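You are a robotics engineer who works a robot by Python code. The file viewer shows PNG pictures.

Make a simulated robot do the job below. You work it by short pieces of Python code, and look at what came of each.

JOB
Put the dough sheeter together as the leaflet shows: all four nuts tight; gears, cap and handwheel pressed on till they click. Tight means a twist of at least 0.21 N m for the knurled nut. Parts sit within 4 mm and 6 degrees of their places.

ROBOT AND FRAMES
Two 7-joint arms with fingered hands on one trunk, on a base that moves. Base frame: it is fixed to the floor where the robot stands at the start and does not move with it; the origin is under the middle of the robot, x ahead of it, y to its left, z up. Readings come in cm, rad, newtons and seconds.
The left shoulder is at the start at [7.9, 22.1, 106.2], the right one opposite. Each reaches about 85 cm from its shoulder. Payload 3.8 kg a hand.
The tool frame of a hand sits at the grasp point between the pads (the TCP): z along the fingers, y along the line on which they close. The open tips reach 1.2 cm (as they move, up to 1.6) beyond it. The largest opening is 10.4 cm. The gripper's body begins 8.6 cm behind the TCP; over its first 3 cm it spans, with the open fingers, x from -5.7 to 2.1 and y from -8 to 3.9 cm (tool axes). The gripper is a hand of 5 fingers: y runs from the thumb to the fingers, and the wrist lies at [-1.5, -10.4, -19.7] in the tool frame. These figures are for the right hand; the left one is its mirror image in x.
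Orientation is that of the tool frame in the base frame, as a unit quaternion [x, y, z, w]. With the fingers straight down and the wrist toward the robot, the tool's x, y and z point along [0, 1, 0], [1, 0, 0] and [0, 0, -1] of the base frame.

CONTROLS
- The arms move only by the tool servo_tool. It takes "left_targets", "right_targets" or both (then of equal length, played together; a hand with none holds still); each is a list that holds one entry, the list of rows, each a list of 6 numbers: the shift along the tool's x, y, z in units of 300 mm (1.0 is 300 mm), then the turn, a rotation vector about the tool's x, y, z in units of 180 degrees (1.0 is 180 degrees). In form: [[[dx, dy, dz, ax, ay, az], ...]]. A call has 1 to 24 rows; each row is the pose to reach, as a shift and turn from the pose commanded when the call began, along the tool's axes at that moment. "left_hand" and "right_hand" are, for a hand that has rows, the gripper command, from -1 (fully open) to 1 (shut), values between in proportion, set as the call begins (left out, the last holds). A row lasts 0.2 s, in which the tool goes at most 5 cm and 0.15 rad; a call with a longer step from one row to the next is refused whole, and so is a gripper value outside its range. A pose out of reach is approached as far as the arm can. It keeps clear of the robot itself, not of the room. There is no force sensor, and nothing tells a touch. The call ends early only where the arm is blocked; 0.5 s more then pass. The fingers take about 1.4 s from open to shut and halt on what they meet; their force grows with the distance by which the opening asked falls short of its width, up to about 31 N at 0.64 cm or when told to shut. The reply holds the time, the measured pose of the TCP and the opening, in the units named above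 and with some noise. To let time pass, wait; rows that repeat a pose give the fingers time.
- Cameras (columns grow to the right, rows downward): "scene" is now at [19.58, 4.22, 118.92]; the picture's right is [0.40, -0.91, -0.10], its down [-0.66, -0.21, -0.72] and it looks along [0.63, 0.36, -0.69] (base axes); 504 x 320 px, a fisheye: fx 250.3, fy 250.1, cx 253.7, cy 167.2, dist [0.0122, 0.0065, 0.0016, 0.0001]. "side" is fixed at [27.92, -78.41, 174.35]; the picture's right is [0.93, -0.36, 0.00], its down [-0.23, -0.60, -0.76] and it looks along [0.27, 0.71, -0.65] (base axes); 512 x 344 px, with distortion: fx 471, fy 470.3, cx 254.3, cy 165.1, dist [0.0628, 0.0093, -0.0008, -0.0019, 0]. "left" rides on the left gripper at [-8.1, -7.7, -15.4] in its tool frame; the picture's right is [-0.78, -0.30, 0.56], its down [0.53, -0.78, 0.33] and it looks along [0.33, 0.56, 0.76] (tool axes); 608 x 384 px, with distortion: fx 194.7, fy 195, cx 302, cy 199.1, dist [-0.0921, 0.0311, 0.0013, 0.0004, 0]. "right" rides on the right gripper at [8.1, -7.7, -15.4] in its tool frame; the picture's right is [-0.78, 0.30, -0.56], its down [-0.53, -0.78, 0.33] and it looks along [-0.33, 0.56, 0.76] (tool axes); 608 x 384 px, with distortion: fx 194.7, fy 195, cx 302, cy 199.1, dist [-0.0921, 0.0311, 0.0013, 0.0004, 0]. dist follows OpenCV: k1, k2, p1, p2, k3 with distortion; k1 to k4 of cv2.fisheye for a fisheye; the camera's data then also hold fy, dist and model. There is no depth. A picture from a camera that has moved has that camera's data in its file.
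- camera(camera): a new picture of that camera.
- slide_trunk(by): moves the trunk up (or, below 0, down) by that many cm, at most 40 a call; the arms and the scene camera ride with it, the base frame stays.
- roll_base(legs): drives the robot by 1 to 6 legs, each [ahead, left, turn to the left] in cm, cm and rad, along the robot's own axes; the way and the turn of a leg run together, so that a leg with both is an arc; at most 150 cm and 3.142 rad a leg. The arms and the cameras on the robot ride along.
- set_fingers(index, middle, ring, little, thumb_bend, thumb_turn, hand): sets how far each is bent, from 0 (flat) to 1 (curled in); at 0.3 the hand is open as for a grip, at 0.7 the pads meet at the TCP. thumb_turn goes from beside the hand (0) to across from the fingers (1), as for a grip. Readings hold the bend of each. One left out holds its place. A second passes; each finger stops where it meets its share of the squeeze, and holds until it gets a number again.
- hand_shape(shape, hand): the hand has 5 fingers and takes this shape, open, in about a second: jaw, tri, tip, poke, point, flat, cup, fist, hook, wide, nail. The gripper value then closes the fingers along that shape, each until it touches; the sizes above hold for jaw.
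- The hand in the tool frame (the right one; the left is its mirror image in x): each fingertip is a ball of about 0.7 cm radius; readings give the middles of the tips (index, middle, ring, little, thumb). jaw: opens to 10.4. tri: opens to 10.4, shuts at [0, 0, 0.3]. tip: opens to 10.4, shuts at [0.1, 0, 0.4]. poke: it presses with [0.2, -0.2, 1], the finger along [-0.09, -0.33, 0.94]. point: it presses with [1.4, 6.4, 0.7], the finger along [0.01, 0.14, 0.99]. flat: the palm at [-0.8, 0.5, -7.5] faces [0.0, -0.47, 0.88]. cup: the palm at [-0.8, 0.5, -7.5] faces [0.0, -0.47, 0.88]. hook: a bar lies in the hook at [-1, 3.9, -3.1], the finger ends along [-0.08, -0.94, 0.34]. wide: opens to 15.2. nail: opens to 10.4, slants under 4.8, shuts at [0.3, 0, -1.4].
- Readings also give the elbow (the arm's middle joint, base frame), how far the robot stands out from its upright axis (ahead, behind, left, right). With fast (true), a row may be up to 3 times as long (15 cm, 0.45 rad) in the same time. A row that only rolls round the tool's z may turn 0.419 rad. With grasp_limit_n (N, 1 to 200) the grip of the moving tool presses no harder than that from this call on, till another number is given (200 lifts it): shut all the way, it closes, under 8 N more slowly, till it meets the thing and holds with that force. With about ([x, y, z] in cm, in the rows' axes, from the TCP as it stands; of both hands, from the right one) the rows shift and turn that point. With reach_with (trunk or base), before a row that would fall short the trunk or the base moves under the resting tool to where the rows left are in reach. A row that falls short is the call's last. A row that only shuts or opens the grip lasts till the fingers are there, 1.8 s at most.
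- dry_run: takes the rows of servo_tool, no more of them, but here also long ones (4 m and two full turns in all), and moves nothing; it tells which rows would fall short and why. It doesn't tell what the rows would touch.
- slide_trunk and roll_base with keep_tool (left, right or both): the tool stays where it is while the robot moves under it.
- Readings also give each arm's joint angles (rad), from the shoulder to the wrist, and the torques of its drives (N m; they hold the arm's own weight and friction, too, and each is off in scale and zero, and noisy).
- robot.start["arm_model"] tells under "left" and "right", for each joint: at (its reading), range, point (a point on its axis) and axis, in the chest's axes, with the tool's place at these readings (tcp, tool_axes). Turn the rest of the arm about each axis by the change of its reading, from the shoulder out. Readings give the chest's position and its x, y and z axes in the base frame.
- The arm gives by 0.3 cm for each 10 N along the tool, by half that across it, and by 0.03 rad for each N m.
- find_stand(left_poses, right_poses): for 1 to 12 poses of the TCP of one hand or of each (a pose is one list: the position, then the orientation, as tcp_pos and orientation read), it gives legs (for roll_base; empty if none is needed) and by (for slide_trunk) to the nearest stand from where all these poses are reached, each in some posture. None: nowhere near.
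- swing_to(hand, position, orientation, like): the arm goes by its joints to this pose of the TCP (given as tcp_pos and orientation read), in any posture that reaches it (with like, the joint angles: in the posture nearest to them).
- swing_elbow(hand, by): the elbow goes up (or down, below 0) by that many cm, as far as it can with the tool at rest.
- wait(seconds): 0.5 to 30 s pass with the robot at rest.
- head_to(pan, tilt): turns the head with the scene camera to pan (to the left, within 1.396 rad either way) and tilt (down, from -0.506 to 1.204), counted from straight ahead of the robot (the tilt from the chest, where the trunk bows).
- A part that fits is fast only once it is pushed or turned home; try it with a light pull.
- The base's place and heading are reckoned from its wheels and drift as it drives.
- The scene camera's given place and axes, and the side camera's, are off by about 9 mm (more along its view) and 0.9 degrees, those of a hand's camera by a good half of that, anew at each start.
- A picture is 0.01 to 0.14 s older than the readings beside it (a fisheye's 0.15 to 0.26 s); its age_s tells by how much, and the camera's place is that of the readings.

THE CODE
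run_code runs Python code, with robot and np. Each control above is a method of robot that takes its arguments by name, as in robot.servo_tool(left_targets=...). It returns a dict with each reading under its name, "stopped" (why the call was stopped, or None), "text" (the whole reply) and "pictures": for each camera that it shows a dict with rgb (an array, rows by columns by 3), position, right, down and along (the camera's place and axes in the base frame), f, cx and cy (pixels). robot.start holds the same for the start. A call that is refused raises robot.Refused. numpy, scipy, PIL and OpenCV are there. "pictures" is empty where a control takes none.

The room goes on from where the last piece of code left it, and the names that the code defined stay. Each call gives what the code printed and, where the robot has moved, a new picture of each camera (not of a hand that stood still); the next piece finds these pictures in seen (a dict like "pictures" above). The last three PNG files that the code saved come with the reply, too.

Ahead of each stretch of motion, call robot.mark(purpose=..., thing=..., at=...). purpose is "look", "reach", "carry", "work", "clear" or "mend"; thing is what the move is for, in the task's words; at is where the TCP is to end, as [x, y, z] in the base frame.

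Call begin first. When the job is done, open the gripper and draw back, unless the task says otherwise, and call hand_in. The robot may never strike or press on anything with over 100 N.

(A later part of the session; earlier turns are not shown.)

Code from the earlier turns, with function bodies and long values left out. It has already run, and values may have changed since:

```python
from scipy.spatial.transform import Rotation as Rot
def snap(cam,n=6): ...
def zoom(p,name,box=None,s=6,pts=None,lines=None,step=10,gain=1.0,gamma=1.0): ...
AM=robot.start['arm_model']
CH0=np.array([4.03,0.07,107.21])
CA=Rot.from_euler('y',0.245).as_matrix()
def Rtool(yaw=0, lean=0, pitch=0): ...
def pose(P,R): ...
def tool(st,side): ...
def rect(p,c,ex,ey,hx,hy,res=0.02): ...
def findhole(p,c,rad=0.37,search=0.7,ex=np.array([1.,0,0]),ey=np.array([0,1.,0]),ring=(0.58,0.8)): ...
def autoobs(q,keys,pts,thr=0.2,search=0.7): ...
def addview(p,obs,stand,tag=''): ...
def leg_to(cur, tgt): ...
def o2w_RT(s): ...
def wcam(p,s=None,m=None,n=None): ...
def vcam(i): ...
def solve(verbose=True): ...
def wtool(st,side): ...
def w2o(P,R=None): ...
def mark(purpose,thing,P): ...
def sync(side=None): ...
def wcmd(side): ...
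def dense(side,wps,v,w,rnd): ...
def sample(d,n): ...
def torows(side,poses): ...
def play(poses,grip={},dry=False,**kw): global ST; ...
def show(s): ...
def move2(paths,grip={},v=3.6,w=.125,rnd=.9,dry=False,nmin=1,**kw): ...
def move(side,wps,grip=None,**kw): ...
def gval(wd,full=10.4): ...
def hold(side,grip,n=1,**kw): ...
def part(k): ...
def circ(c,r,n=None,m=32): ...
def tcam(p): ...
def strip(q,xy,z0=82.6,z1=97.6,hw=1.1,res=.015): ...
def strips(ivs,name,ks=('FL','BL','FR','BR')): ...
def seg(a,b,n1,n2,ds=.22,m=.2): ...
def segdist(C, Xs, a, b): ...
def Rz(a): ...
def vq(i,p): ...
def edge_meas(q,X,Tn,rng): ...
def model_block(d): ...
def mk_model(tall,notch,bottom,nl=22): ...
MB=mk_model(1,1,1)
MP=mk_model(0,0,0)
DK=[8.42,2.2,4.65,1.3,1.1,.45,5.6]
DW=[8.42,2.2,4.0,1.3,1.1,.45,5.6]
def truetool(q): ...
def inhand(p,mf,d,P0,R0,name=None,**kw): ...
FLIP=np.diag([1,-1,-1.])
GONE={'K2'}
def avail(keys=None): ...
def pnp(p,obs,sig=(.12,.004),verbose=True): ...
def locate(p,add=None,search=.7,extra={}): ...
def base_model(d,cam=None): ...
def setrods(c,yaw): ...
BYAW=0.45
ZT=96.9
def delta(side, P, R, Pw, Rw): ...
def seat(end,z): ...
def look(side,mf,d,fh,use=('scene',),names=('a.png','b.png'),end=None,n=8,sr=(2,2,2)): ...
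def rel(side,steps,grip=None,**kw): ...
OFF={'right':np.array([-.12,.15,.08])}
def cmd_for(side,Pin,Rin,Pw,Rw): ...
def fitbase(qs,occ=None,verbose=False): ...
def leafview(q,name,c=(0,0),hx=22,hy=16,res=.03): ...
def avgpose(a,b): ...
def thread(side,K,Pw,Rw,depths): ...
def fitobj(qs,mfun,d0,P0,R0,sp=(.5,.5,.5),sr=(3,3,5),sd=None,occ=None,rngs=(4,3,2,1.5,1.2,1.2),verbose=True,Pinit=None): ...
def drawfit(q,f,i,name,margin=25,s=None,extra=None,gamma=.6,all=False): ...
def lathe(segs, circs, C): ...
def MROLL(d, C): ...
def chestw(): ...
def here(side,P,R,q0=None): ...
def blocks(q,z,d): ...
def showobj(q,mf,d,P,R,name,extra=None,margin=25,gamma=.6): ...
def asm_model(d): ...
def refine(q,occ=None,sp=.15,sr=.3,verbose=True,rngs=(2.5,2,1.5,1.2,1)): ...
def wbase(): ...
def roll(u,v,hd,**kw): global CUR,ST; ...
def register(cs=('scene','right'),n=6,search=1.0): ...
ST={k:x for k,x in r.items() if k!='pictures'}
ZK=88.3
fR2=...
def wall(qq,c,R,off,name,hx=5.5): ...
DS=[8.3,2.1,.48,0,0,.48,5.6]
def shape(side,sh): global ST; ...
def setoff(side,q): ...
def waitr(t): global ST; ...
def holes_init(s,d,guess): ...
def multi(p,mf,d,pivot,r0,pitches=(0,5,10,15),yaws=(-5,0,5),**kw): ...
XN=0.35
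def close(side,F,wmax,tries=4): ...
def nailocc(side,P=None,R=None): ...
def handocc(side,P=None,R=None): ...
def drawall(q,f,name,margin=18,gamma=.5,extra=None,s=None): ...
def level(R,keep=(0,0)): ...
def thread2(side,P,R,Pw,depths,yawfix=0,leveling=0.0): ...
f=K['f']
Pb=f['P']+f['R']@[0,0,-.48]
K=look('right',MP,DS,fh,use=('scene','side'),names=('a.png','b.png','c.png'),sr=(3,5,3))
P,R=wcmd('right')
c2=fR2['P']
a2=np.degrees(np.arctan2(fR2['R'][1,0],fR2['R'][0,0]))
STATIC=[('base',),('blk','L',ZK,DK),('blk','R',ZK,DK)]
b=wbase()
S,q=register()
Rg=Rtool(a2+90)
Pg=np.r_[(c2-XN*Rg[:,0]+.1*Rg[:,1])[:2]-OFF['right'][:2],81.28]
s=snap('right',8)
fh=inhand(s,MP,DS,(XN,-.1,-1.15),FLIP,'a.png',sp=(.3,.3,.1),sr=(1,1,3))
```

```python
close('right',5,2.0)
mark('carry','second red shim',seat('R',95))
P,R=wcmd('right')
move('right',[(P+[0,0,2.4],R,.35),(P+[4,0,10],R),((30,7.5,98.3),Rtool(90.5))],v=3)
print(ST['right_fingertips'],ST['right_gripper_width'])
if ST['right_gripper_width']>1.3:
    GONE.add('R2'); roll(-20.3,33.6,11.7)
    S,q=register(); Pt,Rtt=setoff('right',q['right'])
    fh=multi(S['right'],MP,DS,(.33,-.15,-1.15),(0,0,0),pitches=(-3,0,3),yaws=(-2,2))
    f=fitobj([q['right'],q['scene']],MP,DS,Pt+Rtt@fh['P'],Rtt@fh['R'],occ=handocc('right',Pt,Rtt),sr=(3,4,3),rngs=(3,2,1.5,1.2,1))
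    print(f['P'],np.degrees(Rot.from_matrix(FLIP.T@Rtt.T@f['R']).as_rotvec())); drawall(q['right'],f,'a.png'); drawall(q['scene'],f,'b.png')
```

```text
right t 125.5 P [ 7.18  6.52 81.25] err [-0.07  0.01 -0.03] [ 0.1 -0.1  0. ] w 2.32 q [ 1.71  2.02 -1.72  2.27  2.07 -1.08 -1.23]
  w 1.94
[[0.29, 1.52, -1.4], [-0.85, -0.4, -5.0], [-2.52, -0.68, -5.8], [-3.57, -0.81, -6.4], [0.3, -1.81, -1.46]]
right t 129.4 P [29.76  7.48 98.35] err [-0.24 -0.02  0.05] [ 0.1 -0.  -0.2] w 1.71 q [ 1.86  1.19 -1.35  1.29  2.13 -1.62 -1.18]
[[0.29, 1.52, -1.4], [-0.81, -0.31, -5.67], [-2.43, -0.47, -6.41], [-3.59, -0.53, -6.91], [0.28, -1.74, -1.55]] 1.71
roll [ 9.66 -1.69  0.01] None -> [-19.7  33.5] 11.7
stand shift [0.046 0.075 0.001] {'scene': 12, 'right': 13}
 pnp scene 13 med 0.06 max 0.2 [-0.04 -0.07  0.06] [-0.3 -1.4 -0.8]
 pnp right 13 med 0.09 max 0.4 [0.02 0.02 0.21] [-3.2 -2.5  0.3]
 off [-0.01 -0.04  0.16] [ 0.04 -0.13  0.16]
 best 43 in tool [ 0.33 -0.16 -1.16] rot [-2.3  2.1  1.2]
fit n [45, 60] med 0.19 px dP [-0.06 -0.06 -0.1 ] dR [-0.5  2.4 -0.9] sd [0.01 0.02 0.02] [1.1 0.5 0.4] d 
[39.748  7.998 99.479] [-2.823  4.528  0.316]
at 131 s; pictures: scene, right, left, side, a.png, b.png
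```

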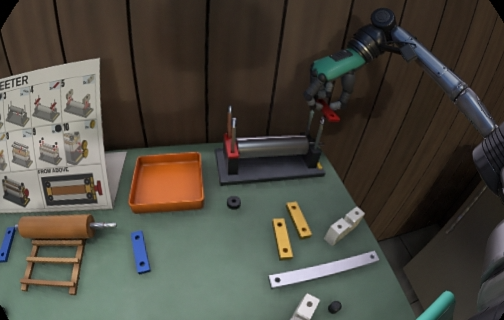

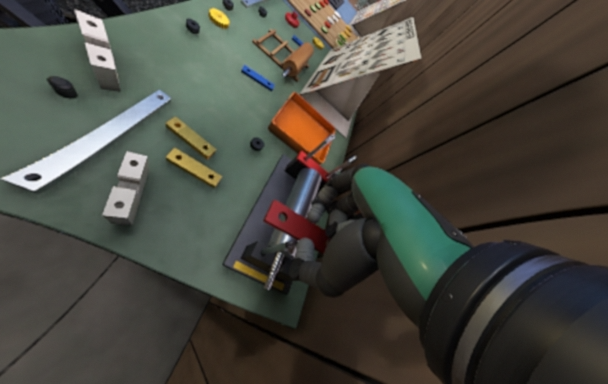

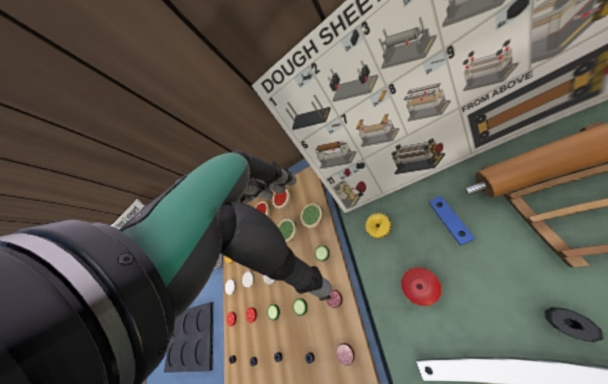

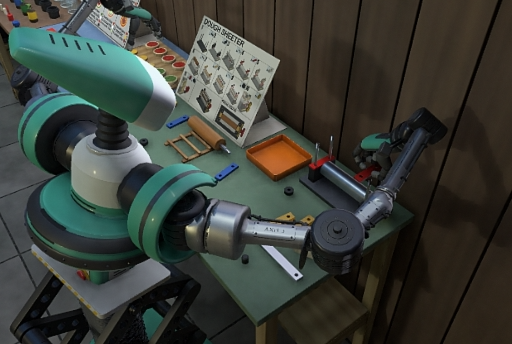

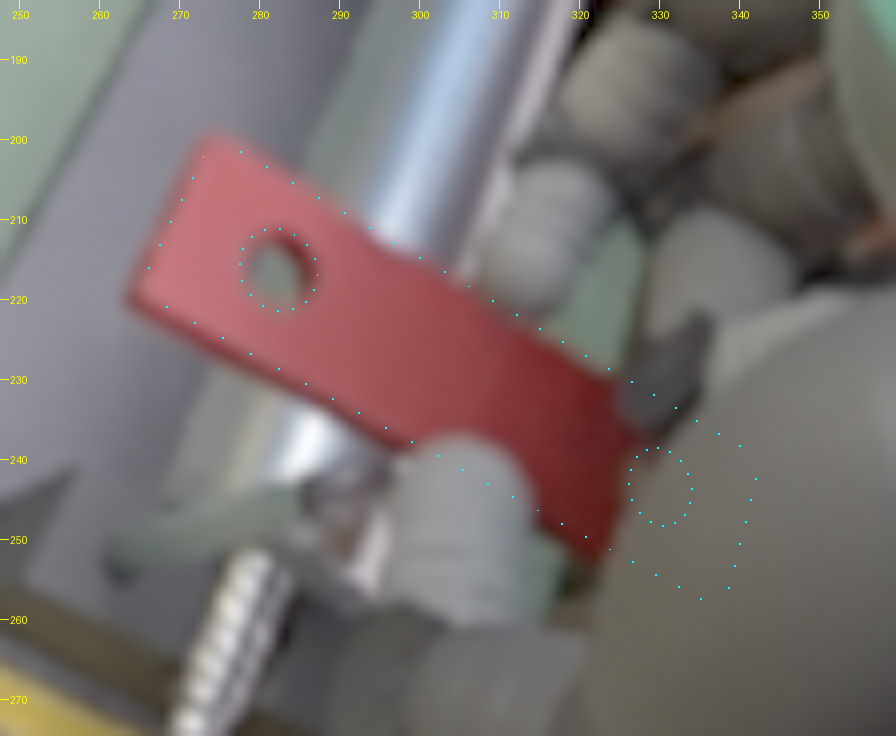

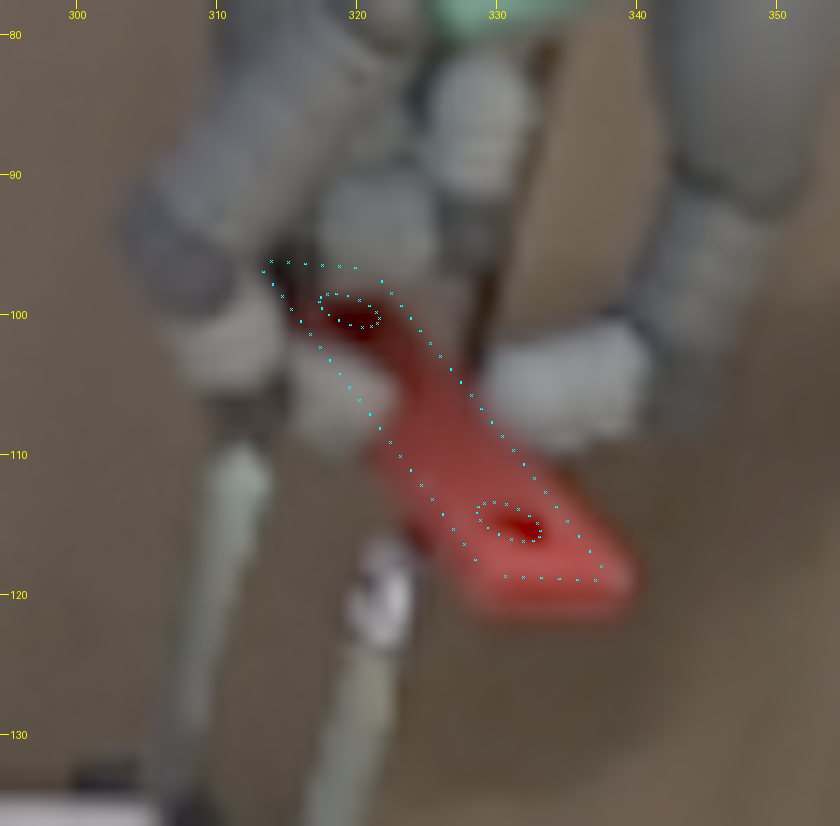

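```python
import inspect
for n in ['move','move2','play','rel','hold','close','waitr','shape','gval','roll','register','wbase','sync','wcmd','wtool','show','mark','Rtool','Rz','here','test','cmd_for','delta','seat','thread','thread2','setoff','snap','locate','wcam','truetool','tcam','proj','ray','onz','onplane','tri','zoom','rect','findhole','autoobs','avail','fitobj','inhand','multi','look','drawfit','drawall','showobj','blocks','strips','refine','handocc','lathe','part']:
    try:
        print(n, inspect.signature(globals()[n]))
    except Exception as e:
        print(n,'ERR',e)
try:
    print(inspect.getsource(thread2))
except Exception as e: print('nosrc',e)
print(f['P'],fh['P'],Pt)
print(wcmd('right'))
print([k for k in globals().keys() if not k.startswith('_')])
```

```text
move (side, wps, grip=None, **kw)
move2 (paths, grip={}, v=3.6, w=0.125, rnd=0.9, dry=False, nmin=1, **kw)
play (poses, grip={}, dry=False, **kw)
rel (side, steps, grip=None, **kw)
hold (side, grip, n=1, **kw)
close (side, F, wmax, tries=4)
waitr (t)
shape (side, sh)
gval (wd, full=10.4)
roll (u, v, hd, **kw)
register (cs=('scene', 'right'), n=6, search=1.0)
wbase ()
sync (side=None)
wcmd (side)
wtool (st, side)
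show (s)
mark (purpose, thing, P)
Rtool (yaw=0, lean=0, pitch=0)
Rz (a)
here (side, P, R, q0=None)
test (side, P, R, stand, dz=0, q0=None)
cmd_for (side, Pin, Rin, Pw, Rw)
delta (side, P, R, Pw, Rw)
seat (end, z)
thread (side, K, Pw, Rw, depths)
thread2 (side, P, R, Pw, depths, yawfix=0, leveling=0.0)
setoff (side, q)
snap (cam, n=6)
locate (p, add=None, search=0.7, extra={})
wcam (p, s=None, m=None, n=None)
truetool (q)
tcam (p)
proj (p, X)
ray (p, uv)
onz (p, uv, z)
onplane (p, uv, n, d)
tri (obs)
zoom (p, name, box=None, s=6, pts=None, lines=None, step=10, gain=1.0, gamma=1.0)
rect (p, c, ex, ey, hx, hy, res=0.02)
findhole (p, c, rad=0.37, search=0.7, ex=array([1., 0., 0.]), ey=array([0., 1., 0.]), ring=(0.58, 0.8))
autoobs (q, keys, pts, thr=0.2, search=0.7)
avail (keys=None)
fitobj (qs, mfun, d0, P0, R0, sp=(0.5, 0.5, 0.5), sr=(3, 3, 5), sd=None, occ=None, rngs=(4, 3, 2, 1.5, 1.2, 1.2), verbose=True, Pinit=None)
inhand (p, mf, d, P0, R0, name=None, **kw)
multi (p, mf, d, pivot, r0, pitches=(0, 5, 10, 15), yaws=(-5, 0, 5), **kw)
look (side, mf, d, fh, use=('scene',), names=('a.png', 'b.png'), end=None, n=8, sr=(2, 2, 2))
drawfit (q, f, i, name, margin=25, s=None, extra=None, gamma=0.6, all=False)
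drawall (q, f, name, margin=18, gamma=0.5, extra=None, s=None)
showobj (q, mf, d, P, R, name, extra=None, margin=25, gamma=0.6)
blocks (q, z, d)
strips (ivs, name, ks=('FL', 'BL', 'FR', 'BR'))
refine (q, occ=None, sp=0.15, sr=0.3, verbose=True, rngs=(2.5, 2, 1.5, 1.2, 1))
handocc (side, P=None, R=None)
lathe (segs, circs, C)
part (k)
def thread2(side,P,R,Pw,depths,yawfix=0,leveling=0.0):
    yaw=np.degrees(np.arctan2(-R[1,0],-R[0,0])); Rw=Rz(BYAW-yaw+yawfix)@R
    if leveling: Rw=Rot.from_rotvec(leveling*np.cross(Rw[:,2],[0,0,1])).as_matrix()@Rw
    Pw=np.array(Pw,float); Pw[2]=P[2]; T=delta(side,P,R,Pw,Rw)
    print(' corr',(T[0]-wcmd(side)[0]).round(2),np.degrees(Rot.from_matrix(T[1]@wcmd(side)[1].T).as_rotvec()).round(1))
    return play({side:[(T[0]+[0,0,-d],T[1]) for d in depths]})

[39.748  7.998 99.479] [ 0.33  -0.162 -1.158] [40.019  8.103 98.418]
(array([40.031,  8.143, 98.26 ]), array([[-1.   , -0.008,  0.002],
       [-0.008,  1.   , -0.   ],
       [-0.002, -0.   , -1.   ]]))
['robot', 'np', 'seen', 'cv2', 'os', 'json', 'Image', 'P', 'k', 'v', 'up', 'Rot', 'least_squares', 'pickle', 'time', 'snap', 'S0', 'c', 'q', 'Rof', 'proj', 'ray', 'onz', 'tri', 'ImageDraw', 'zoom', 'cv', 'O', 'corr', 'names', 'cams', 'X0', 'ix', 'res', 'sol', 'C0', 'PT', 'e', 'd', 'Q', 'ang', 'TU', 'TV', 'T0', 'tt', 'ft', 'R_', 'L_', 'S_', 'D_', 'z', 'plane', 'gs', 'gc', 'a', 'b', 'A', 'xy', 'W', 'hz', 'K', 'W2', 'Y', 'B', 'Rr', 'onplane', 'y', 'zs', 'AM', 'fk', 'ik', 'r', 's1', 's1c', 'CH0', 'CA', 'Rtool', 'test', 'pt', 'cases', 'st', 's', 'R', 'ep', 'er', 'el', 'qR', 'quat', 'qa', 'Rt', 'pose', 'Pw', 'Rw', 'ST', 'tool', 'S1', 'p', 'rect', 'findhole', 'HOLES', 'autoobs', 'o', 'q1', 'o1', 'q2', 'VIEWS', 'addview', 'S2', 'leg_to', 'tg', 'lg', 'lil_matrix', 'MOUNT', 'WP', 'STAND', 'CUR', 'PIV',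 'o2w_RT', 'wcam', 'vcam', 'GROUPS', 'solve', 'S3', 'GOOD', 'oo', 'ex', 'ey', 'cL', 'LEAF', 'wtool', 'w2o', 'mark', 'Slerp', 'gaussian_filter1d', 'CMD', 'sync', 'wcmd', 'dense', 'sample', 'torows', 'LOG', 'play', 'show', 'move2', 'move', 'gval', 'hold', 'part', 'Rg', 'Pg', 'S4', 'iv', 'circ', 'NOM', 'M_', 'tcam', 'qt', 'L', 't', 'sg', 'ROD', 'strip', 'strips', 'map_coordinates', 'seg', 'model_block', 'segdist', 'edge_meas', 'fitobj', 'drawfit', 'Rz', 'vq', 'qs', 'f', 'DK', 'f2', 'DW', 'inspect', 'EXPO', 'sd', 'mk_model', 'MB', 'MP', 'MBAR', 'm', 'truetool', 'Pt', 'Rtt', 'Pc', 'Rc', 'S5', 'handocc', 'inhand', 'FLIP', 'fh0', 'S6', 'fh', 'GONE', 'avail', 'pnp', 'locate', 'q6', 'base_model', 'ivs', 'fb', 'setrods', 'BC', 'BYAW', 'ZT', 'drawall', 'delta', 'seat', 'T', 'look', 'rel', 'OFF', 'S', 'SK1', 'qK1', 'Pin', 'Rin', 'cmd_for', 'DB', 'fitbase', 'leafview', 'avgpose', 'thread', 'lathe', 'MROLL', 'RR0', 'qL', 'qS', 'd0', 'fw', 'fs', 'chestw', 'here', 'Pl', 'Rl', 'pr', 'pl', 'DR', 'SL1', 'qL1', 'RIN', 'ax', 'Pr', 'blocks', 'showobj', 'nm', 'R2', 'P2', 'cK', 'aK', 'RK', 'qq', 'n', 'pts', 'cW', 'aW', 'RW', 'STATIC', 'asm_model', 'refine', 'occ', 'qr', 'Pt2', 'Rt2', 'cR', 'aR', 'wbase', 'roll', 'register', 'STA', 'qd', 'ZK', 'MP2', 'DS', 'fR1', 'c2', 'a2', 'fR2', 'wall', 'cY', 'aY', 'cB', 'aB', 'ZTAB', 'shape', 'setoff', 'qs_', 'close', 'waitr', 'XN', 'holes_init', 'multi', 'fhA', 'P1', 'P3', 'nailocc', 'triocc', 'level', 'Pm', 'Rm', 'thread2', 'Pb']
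at 131 s; pictures: none, as the robot has not moved
```

```python
P,R=f['P'],f['R']
yaw=np.degrees(np.arctan2(-R[1,0],-R[0,0])); print('yaw',yaw,'tilt',np.degrees(R[:2,2]))
Rw=Rz(BYAW-yaw)@R
Rw=Rot.from_rotvec(.6*np.cross(Rw[:,2],[0,0,1])).as_matrix()@Rw
T=delta('right',P,R,seat('R',ZT+.48+.5)+[.04,0,0],Rw)
print(T[0],np.degrees(Rot.from_matrix(T[1]@wcmd('right')[1].T).as_rotvec()))
here('right',*T); here('right',T[0]+[0,0,-3],T[1])
mark('carry','red shim',T[0]+[0,0,-2.7])
move('right',[T],v=.8,w=.03,nmin=5)
K=look('right',MP,DS,fh,use=('scene','side'),names=('a.png','b.png','c.png'),sr=(2,3,3))
```

```text
yaw 0.8452796293911614 tilt [-4.724 -2.905]
[43.274  7.502 96.645] [-1.733  2.84  -0.395]
right [43.3  7.5 96.6] err 0.0 0.0 d 57 [ 1.78  1.03 -1.23  1.04  2.02 -1.72 -1.23] elbow [ 14.  -6. 108.]
right [43.3  7.5 93.6] err 0.0 0.0 d 56 [ 1.69  1.04 -1.2   1.07  2.   -1.67 -1.25] elbow [ 14.  -6. 107.]
right t 133.1 P [43.    7.48 96.68] err [-0.27 -0.03  0.04] [-0.1  0.1 -0.2] w 1.71 q [ 1.86  1.04 -1.37  1.04  2.08 -1.68 -1.24]
 pnp right 11 med 0.07 max 0.5 [ 0.   -0.    0.05] [-2.7  1.4 -1.4]
 pnp scene 13 med 0.07 max 0.2 [ 0.07 -0.08 -0.01] [-0.4 -1.  -0.8]
 pnp side 8 med 0.10 max 0.2 [ 0. -0.  0.] [ 0. -0. -0.]
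 true-cmd [-0.12 -0.03  0.12] [-0.07 -0.04 -0.02]
fit n [38] med 0.13 px dP [0.06 0.04 0.08] dR [ 0.2 -0.3 -0.2] sd [0.06 0.1  0.2 ] [1.6 2.1 1.1] d 
 in tool [ 0.4  -0.21 -1.23] rot [-2.1  1.9  1. ]
fit n [39, 46, 44] med 0.23 px dP [-0.07 -0.09 -0.18] dR [-0.3  1.4 -0.8] sd [0.02 0.02 0.03] [0.9 0.7 0.5] d 
  hand bottom holes off [[-0.2, -0.06], [-0.2, -0.12]] z [97.5  97.59] tilt [ 0.9 -0.3]
  joint bottom holes off [[-0.13, -0.01], [-0.13, 0.01]] z [97.39 97.34] tilt [-0.5 -0.7]
at 133 s; pictures: scene, right, side, a.png, b.png, c.png
```

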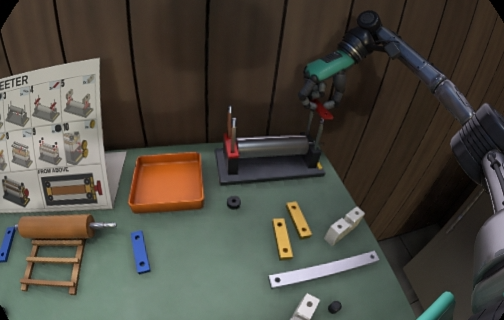

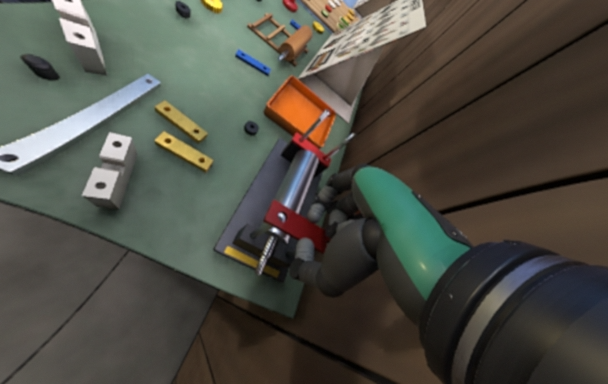

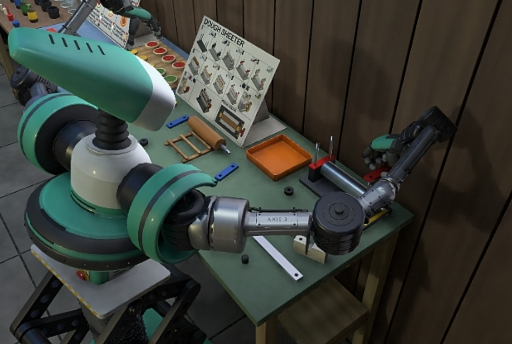

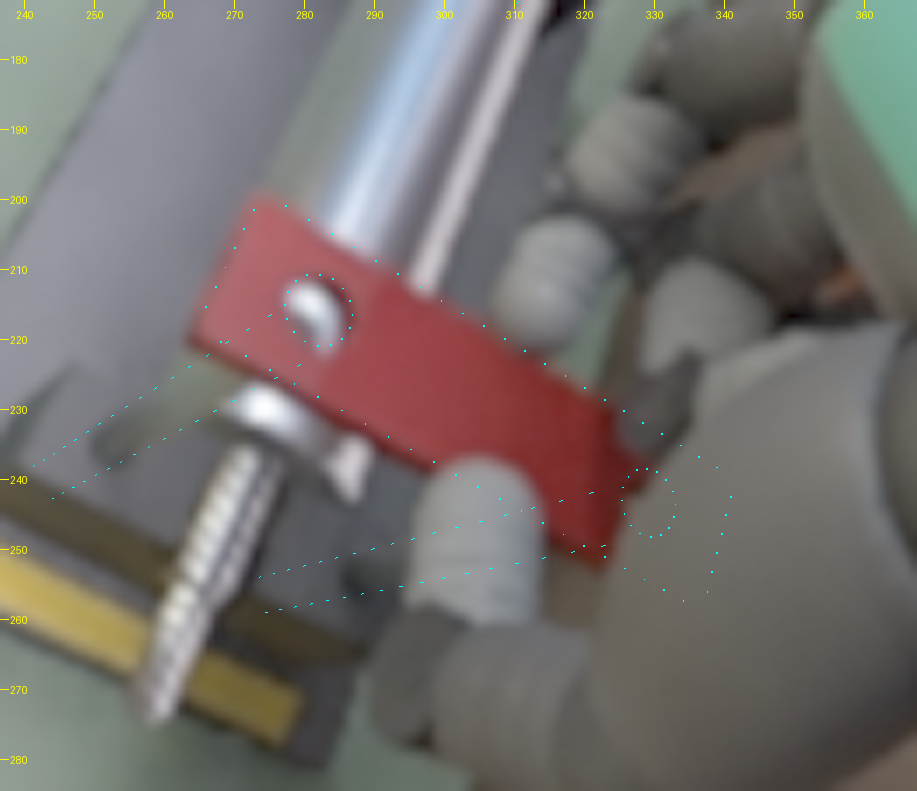

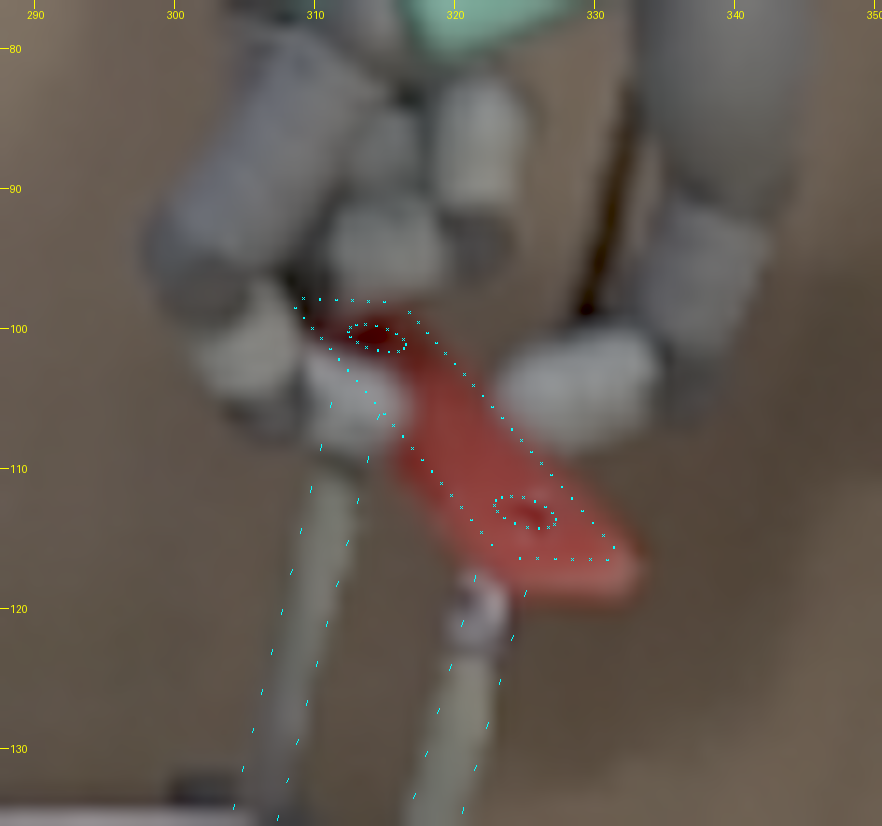

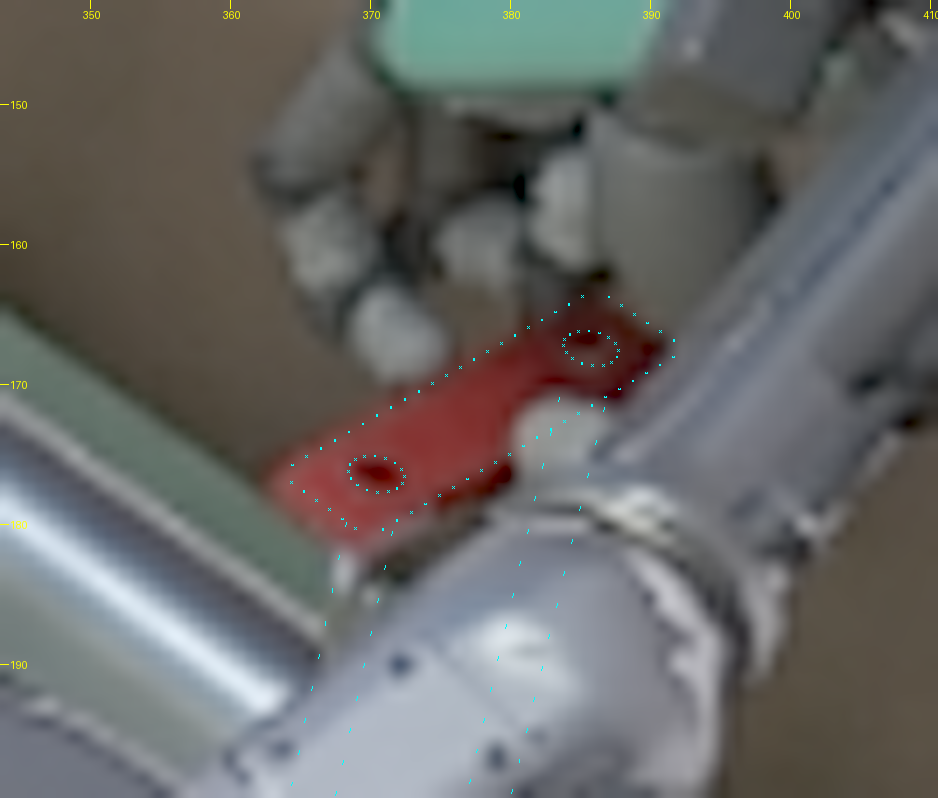

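```python
f=K['f']; fh=K['fh']
r=thread2('right',f['P']+f['R']@[0,0,-.48],f['R'],seat('R',0)+[.06,0,0],[0,.05,.25,.5,.75,1.0,1.3])
print(ST['right_joint torques'] if 'right_joint torques' in ST else [k for k in ST])
K=look('right',MP,DS,fh,use=('scene','side'),names=('a.png','b.png','c.png'),sr=(2,3,3))
```

```text
corr [0.19 0.   0.  ] [-0.   0.   0.1]
right t 134.8 P [43.28  7.55 95.43] err [-0.18  0.05  0.09] [-0.1 -0.1 -0.2] w 1.72 q [ 1.83  1.04 -1.37  1.05  2.08 -1.66 -1.26]
[16.32, 0.51, 8.64, -0.08, 0.91, 0.15, -0.08]
 pnp right 11 med 0.07 max 0.5 [ 0.05 -0.01  0.03] [-1.1  0.3 -1.7]
 pnp scene 13 med 0.08 max 0.2 [ 0.05 -0.07  0.  ] [-0.5 -1.1 -0.7]
 pnp side 8 med 0.11 max 0.2 [ 0. -0.  0.] [ 0. -0. -0.]
 true-cmd [-0.13 -0.    0.25] [-0.16 -0.1  -0.12]
fit n [41] med 0.10 px dP [0.01 0.01 0.02] dR [-0.2 -0.2 -0.1] sd [0.06 0.1  0.21] [1.5 2.1 1. ] d 
 in tool [ 0.4  -0.22 -1.25] rot [-2.4  1.7  0.9]
fit n [42, 54, 46] med 0.23 px dP [-0.05 -0.07 -0.15] dR [ 0.1  1.  -0.4] sd [0.02 0.02 0.03] [0.9 0.6 0.4] d 
  hand bottom holes off [[-0.03, -0.04], [-0.03, -0.1]] z [96.34 96.43] tilt [ 1.  -0.5]
  joint bottom holes off [[0.02, 0.01], [0.02, -0.0]] z [96.23 96.23] tilt [-0.1 -0.4]
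at 135 s; pictures: scene, right, side, a.png, b.png, c.png
```

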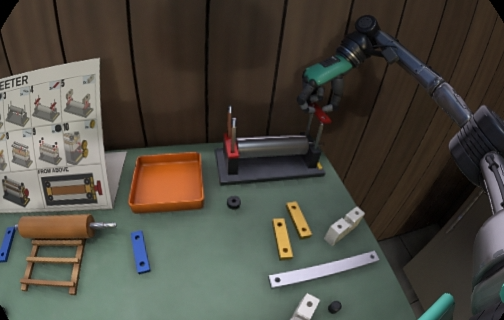

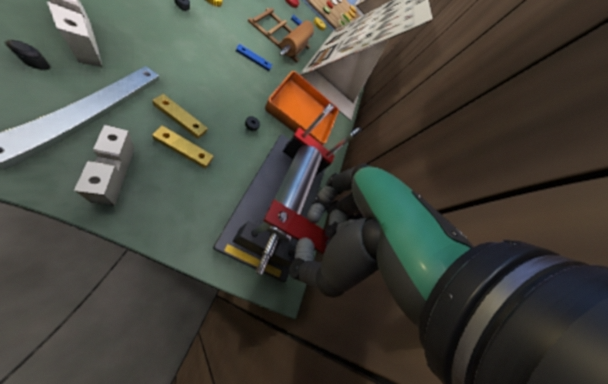

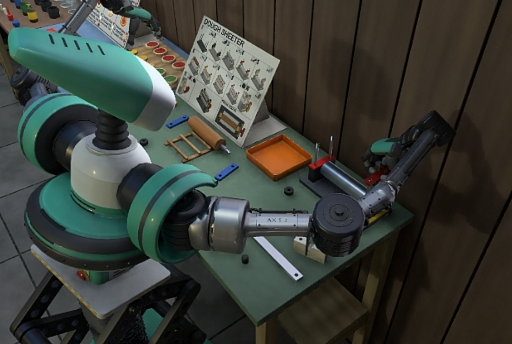

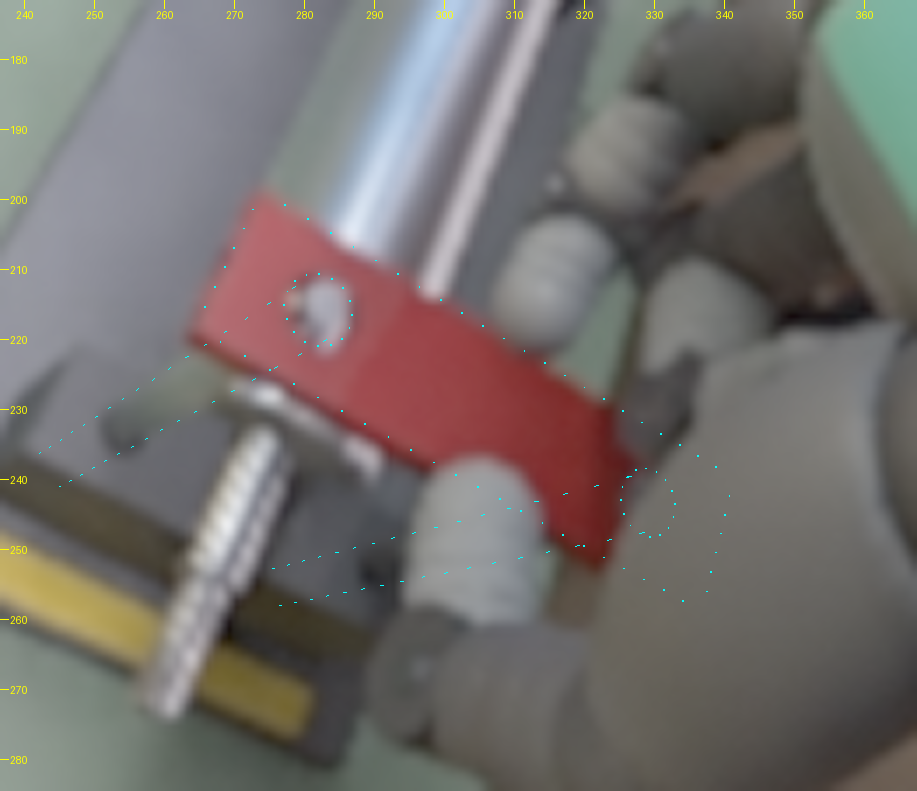

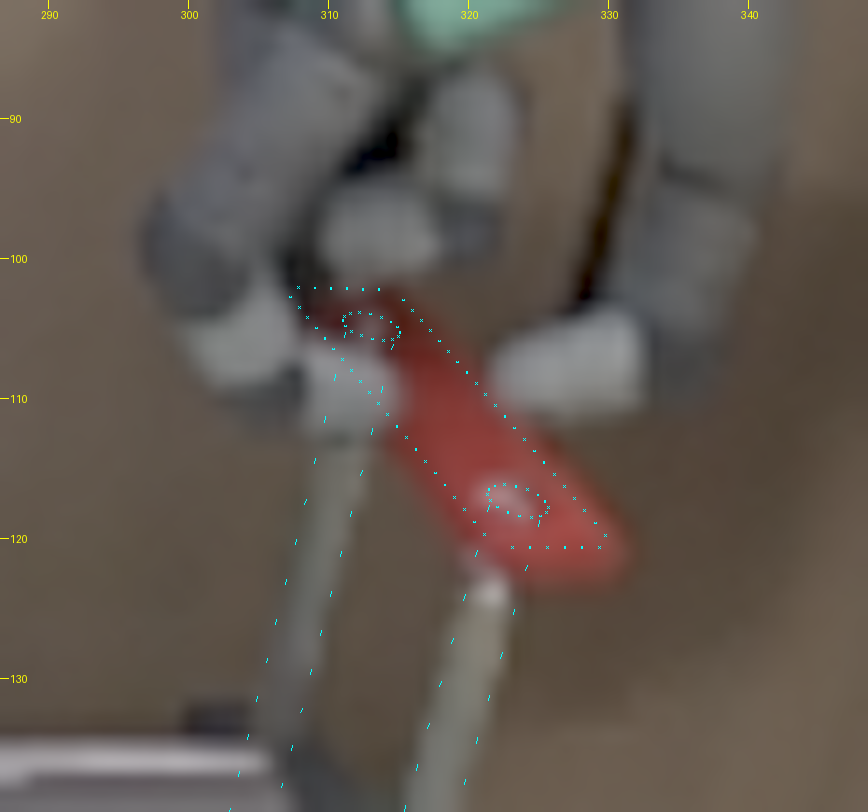

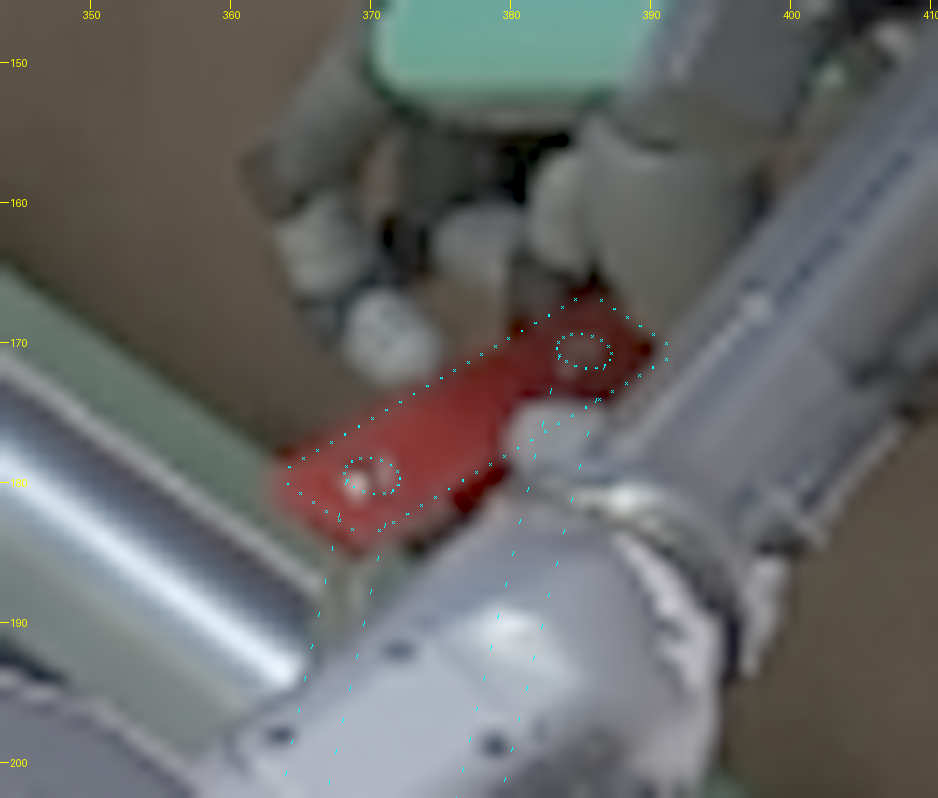

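```python
rel('right',[[0,0,-.5],[0,0,-1.0],[0,0,-1.45]])
P0,R0=wcmd('right')
mark('clear','red shim',P0+[0,0,5])
hold('right',gval(3.3))
rel('right',[[0,0,1],[0,0,3],[0,0,5]])
S={c:snap(c,6) for c in ('scene','right','side')}
q={c:locate(S[c]) for c in S}
for c,nm in zip(S,('a.png','b.png','c.png')): showobj(q[c],MP,DS,seat('R',88.8),Rz(BYAW+180),nm)
```

```text
right t 135.8 P [43.27  7.58 94.09] err [-0.19  0.07  0.2 ] [-0.1  0.1 -0.2] w 1.74 q [ 1.8   1.05 -1.37  1.06  2.08 -1.64 -1.27]
right t 137.3 P [43.29  7.58 94.13] err [-0.17  0.08  0.24] [-0.1 -0.1 -0.2] w 3.24 q [ 1.8   1.05 -1.37  1.06  2.08 -1.64 -1.27]
right t 138.5 P [43.36  7.47 98.88] err [-0.1  -0.04 -0.01] [-0.1 -0.1 -0.3] w 3.26 q [ 1.88  1.01 -1.32  1.    2.06 -1.74 -1.23]
 pnp scene 13 med 0.06 max 0.2 [ 0.04 -0.07  0.01] [-0.3 -1.2 -0.7]
 pnp right 13 med 0.06 max 0.4 [0.08 0.09 0.11] [-2.1 -1.   0.4]
 pnp side 9 med 0.09 max 0.2 [ 0. -0.  0.] [ 0. -0. -0.]
at 138 s; pictures: scene, right, side, a.png, b.png, c.png
```

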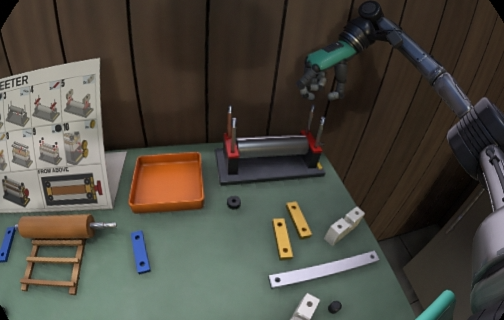

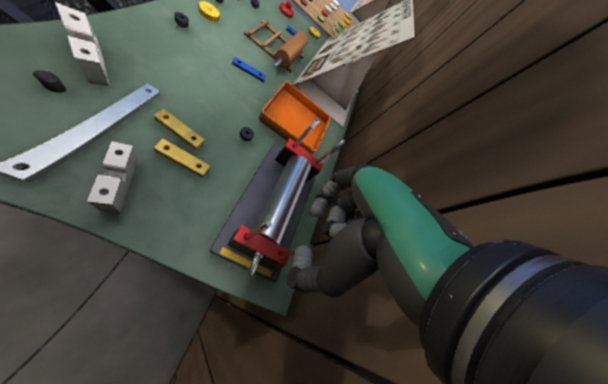

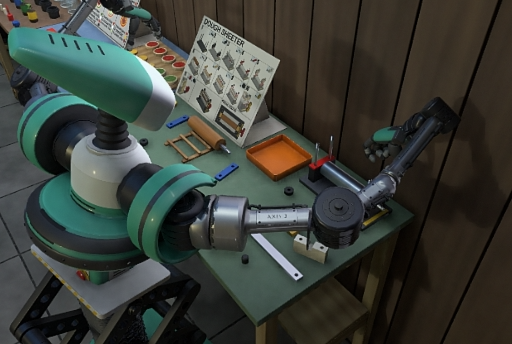

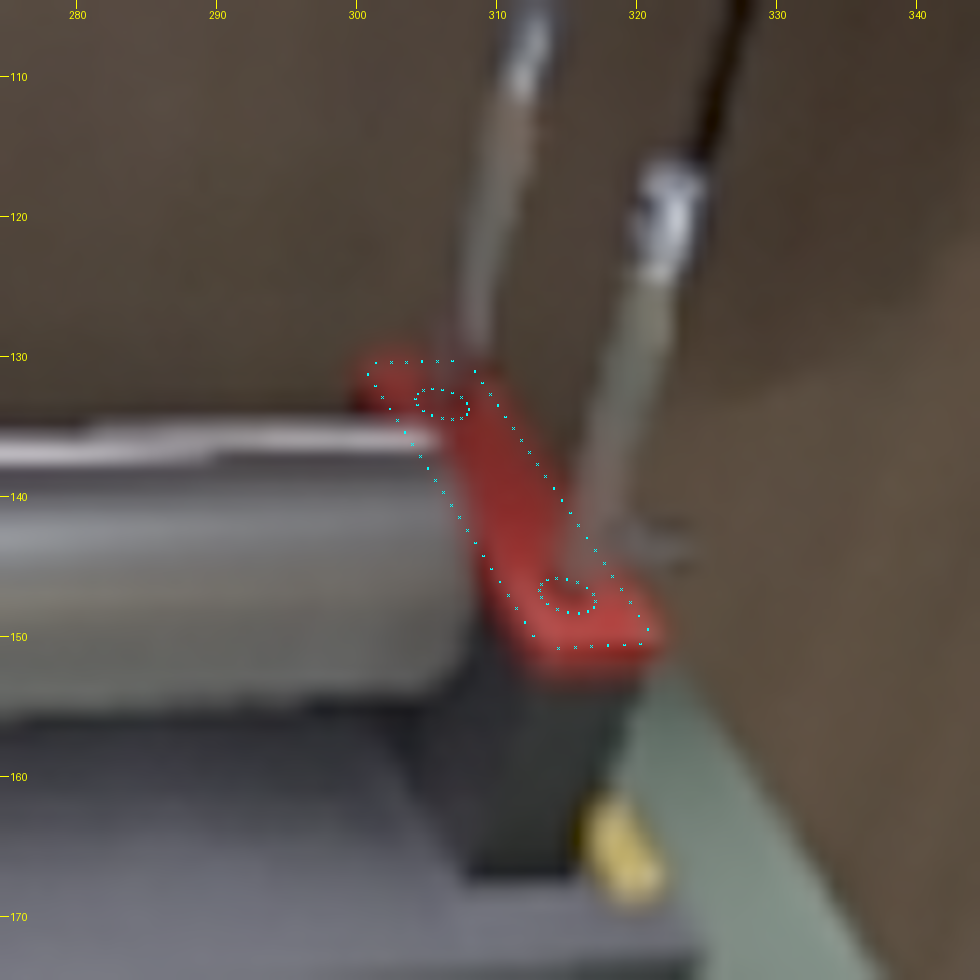

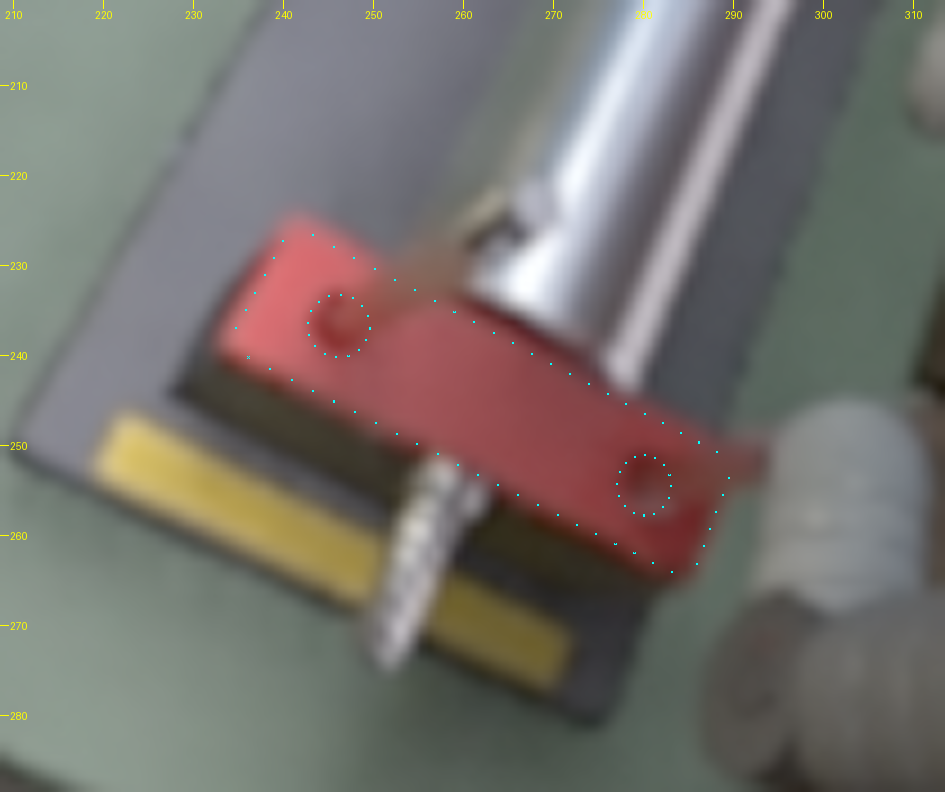

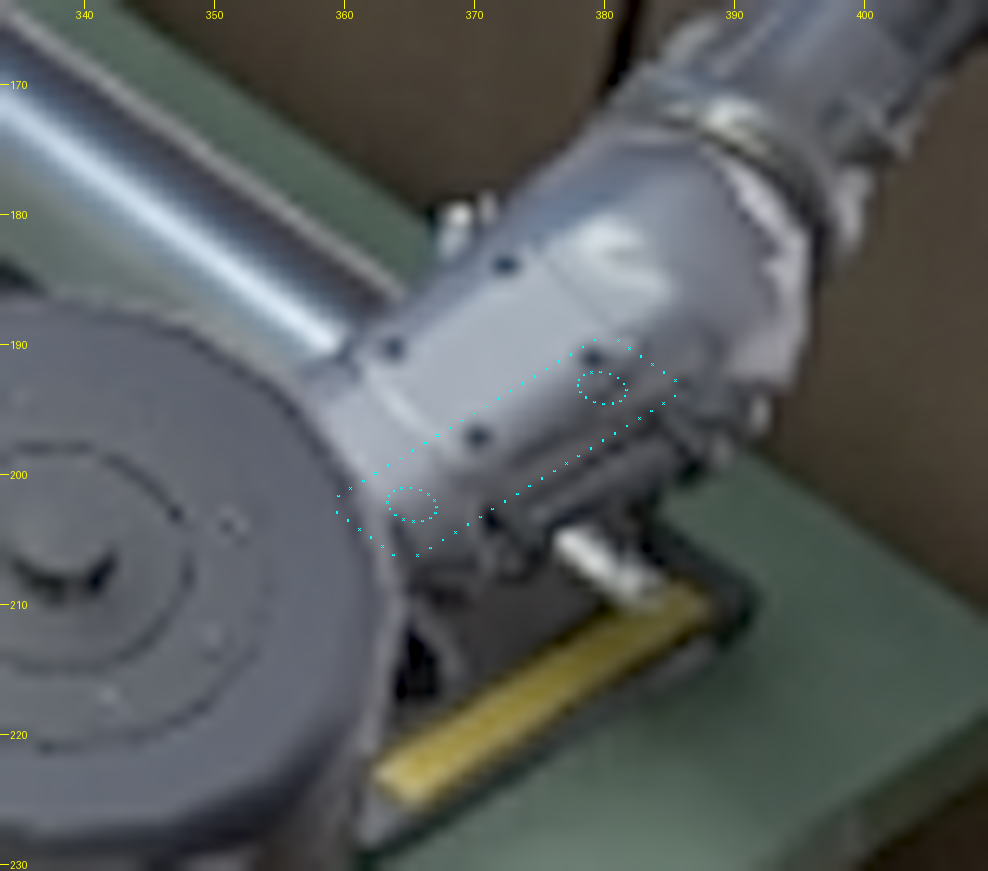

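```python
STATIC+= [('blk','R',88.8,DS)] if not any(s[1]=='R' and abs(s[2]-88.8)<.2 for s in STATIC[1:]) else []
print(STATIC)
print(wbase(),chestw()[0], {k:ST[k] for k in ST if 'stand' in k or 'out' in k})
print(AM['right']['range'])
for k in ('W1','W2'):
    c,a=part(k); print(k,c.round(2),round(a,1))
    for yaw in (a+90,a+270):
        R=Rtool(yaw); P=c-2.15*R[:,0]+[0,0,-.7]
        here('right',P,R)
print(CH0,CA)
pc,Rc=chestw(); 
for s in ('left','right'): print(s,(pc+Rc@np.array(AM[s]['point'][1])).round(1))
print(ST.keys())
```

```text
[('base',), ('blk', 'L', 88.3, [8.42, 2.2, 4.75, 1.3, 1.1, 0.45, 5.6]), ('blk', 'R', 88.3, [8.42, 2.2, 4.75, 1.3, 1.1, 0.45, 5.6]), ('blk', 'R', 88.8, [8.3, 2.1, 0.48, 0, 0, 0.48, 5.6])]
[-19.7    33.591   0.205] [-16.445  34.621 108.67 ] {"right joints allow a turn about the tool's z of": [3.665, -0.349], 'stands out': [63.5, 37.6, 55.9, 54.2]}
[[-1.15192, 2.96706], [-0.40143, 2.56563], [-2.56563, 2.56563], [0.03491, 2.51327], [-2.86234, 2.86234], [-2.00713, 2.00713], [-3.00197, 3.00197]]
W1 [ 6.01 22.17 86.05] -44.0
right [ 7.6 20.7 85.4] err 25.9 0.44 d 25 [ 1.5   2.57 -1.57  2.51  1.64 -0.67 -0.3 ] elbow [-26.  -9. 115.]
right [ 4.5 23.7 85.4] err 0.0 0.0 d 26 [ 1.91  0.78 -1.78  2.46  2.1  -1.74 -2.05] elbow [ 18.   0. 110.]
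W2 [21.47  7.22 86.05] -66.1
right [22.3  5.3 85.4] err 0.0 0.0 d 26 [ 1.41  2.17 -1.4   2.48  1.46 -0.67  0.19] elbow [-15. -14. 113.]
right [20.6  9.2 85.4] err 0.1 0.01 d 38 [ 1.92  1.27 -1.78  2.03  1.91 -2.01 -2.53] elbow [  9. -10. 109.]
[  4.03   0.07 107.21] [[ 0.97   0.     0.243]
 [ 0.     1.     0.   ]
 [-0.243  0.     0.97 ]]
left [-17.2  57.1 107.8]
right [ -8.1  13.8 107.8]
dict_keys(['stopped', 'text', 't', 'left_tcp_pos', 'left_orientation', 'left_gripper_width', 'left_shape', 'left_bend', 'left_fingertips', 'left_joint angles', 'left_joint torques', 'left_elbow', 'right_tcp_pos', 'right_orientation', 'right_gripper_width', 'right_shape', 'right_bend', 'right_fingertips', 'right_joint angles', 'right_joint torques', 'right_elbow', "right joints allow a turn about the tool's z of", 'trunk travel left (down, up)', 'robot x, y, heading', 'stands out', 'chest position', 'chest axes', 'head pan, tilt'])
at 138 s; pictures: none, as the robot has not moved
```

```python
STATIC[:]=[('base',),('blk','L',88.3,STATIC[1][3]),('blk','R',88.3,STATIC[2][3]),('blk','L',88.8,DS),('blk','R',88.8,DS)]
c,a=part('W2'); Rg=Rtool(a+90); Pg=c-2.15*Rg[:,0]+[0,0,-.7]
hd=wbase()[2]; back=8*np.array([np.cos(hd),np.sin(hd),0])
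mark('reach','white block',Pg)
shape('right','tri')
P0,R0=wcmd('right')
move('right',[(P0+[-4,0,1],Rtool(75)),(Pg+back+[0,0,6],Rg)],grip=gval(4.0))
b=wbase(); roll(b[0]-back[0],b[1]-back[1],np.degrees(b[2]))
S,q=register()
Pt,Rtt=setoff('right',q['right'])
fw=fitobj([q['right'],q['scene']],MB,DW,c,Rz(a),occ=handocc('right',Pt,Rtt),sr=(.5,.5,3),sp=(.4,.4,.1))
print(fw['P'],np.degrees(np.arctan2(fw['R'][1,0],fw['R'][0,0])))
drawall(q['right'],fw,'a.png')
```

```text
right t 142.4 P [30.08  6.97 91.38] err [-0.09  0.08  0.03] [ 0.1 -0.2 -0. ] w 3.86 q [ 1.74  1.85 -1.4   2.27  1.5  -1.01  0.26]
roll [-8. -0.  0.] None -> [-27.7  32.4] 11.8
stand shift [ 0.019 -0.195  0.   ] {'scene': 17, 'right': 9}
 pnp scene 17 med 0.05 max 0.1 [-0.11  0.01  0.1 ] [ 1.2 -1.1 -0.5]
 pnp right 9 med 0.03 max 0.1 [ 0.11 -0.01 -0.11] [ 0.  -0.3 -0.9]
 off [0.05 0.11 0.02] [-0.02 -0.12 -0.02]
fit n [122, 145] med 0.12 px dP [ 0.03  0.03 -0.08] dR [-0.2  0.2  0.1] sd [0.01 0.01 0.03] [0.2 0.2 0.2] d 
[21.509  7.204 85.97 ] -66.0288148921805
at 144 s; pictures: scene, right, left, side, a.png
```

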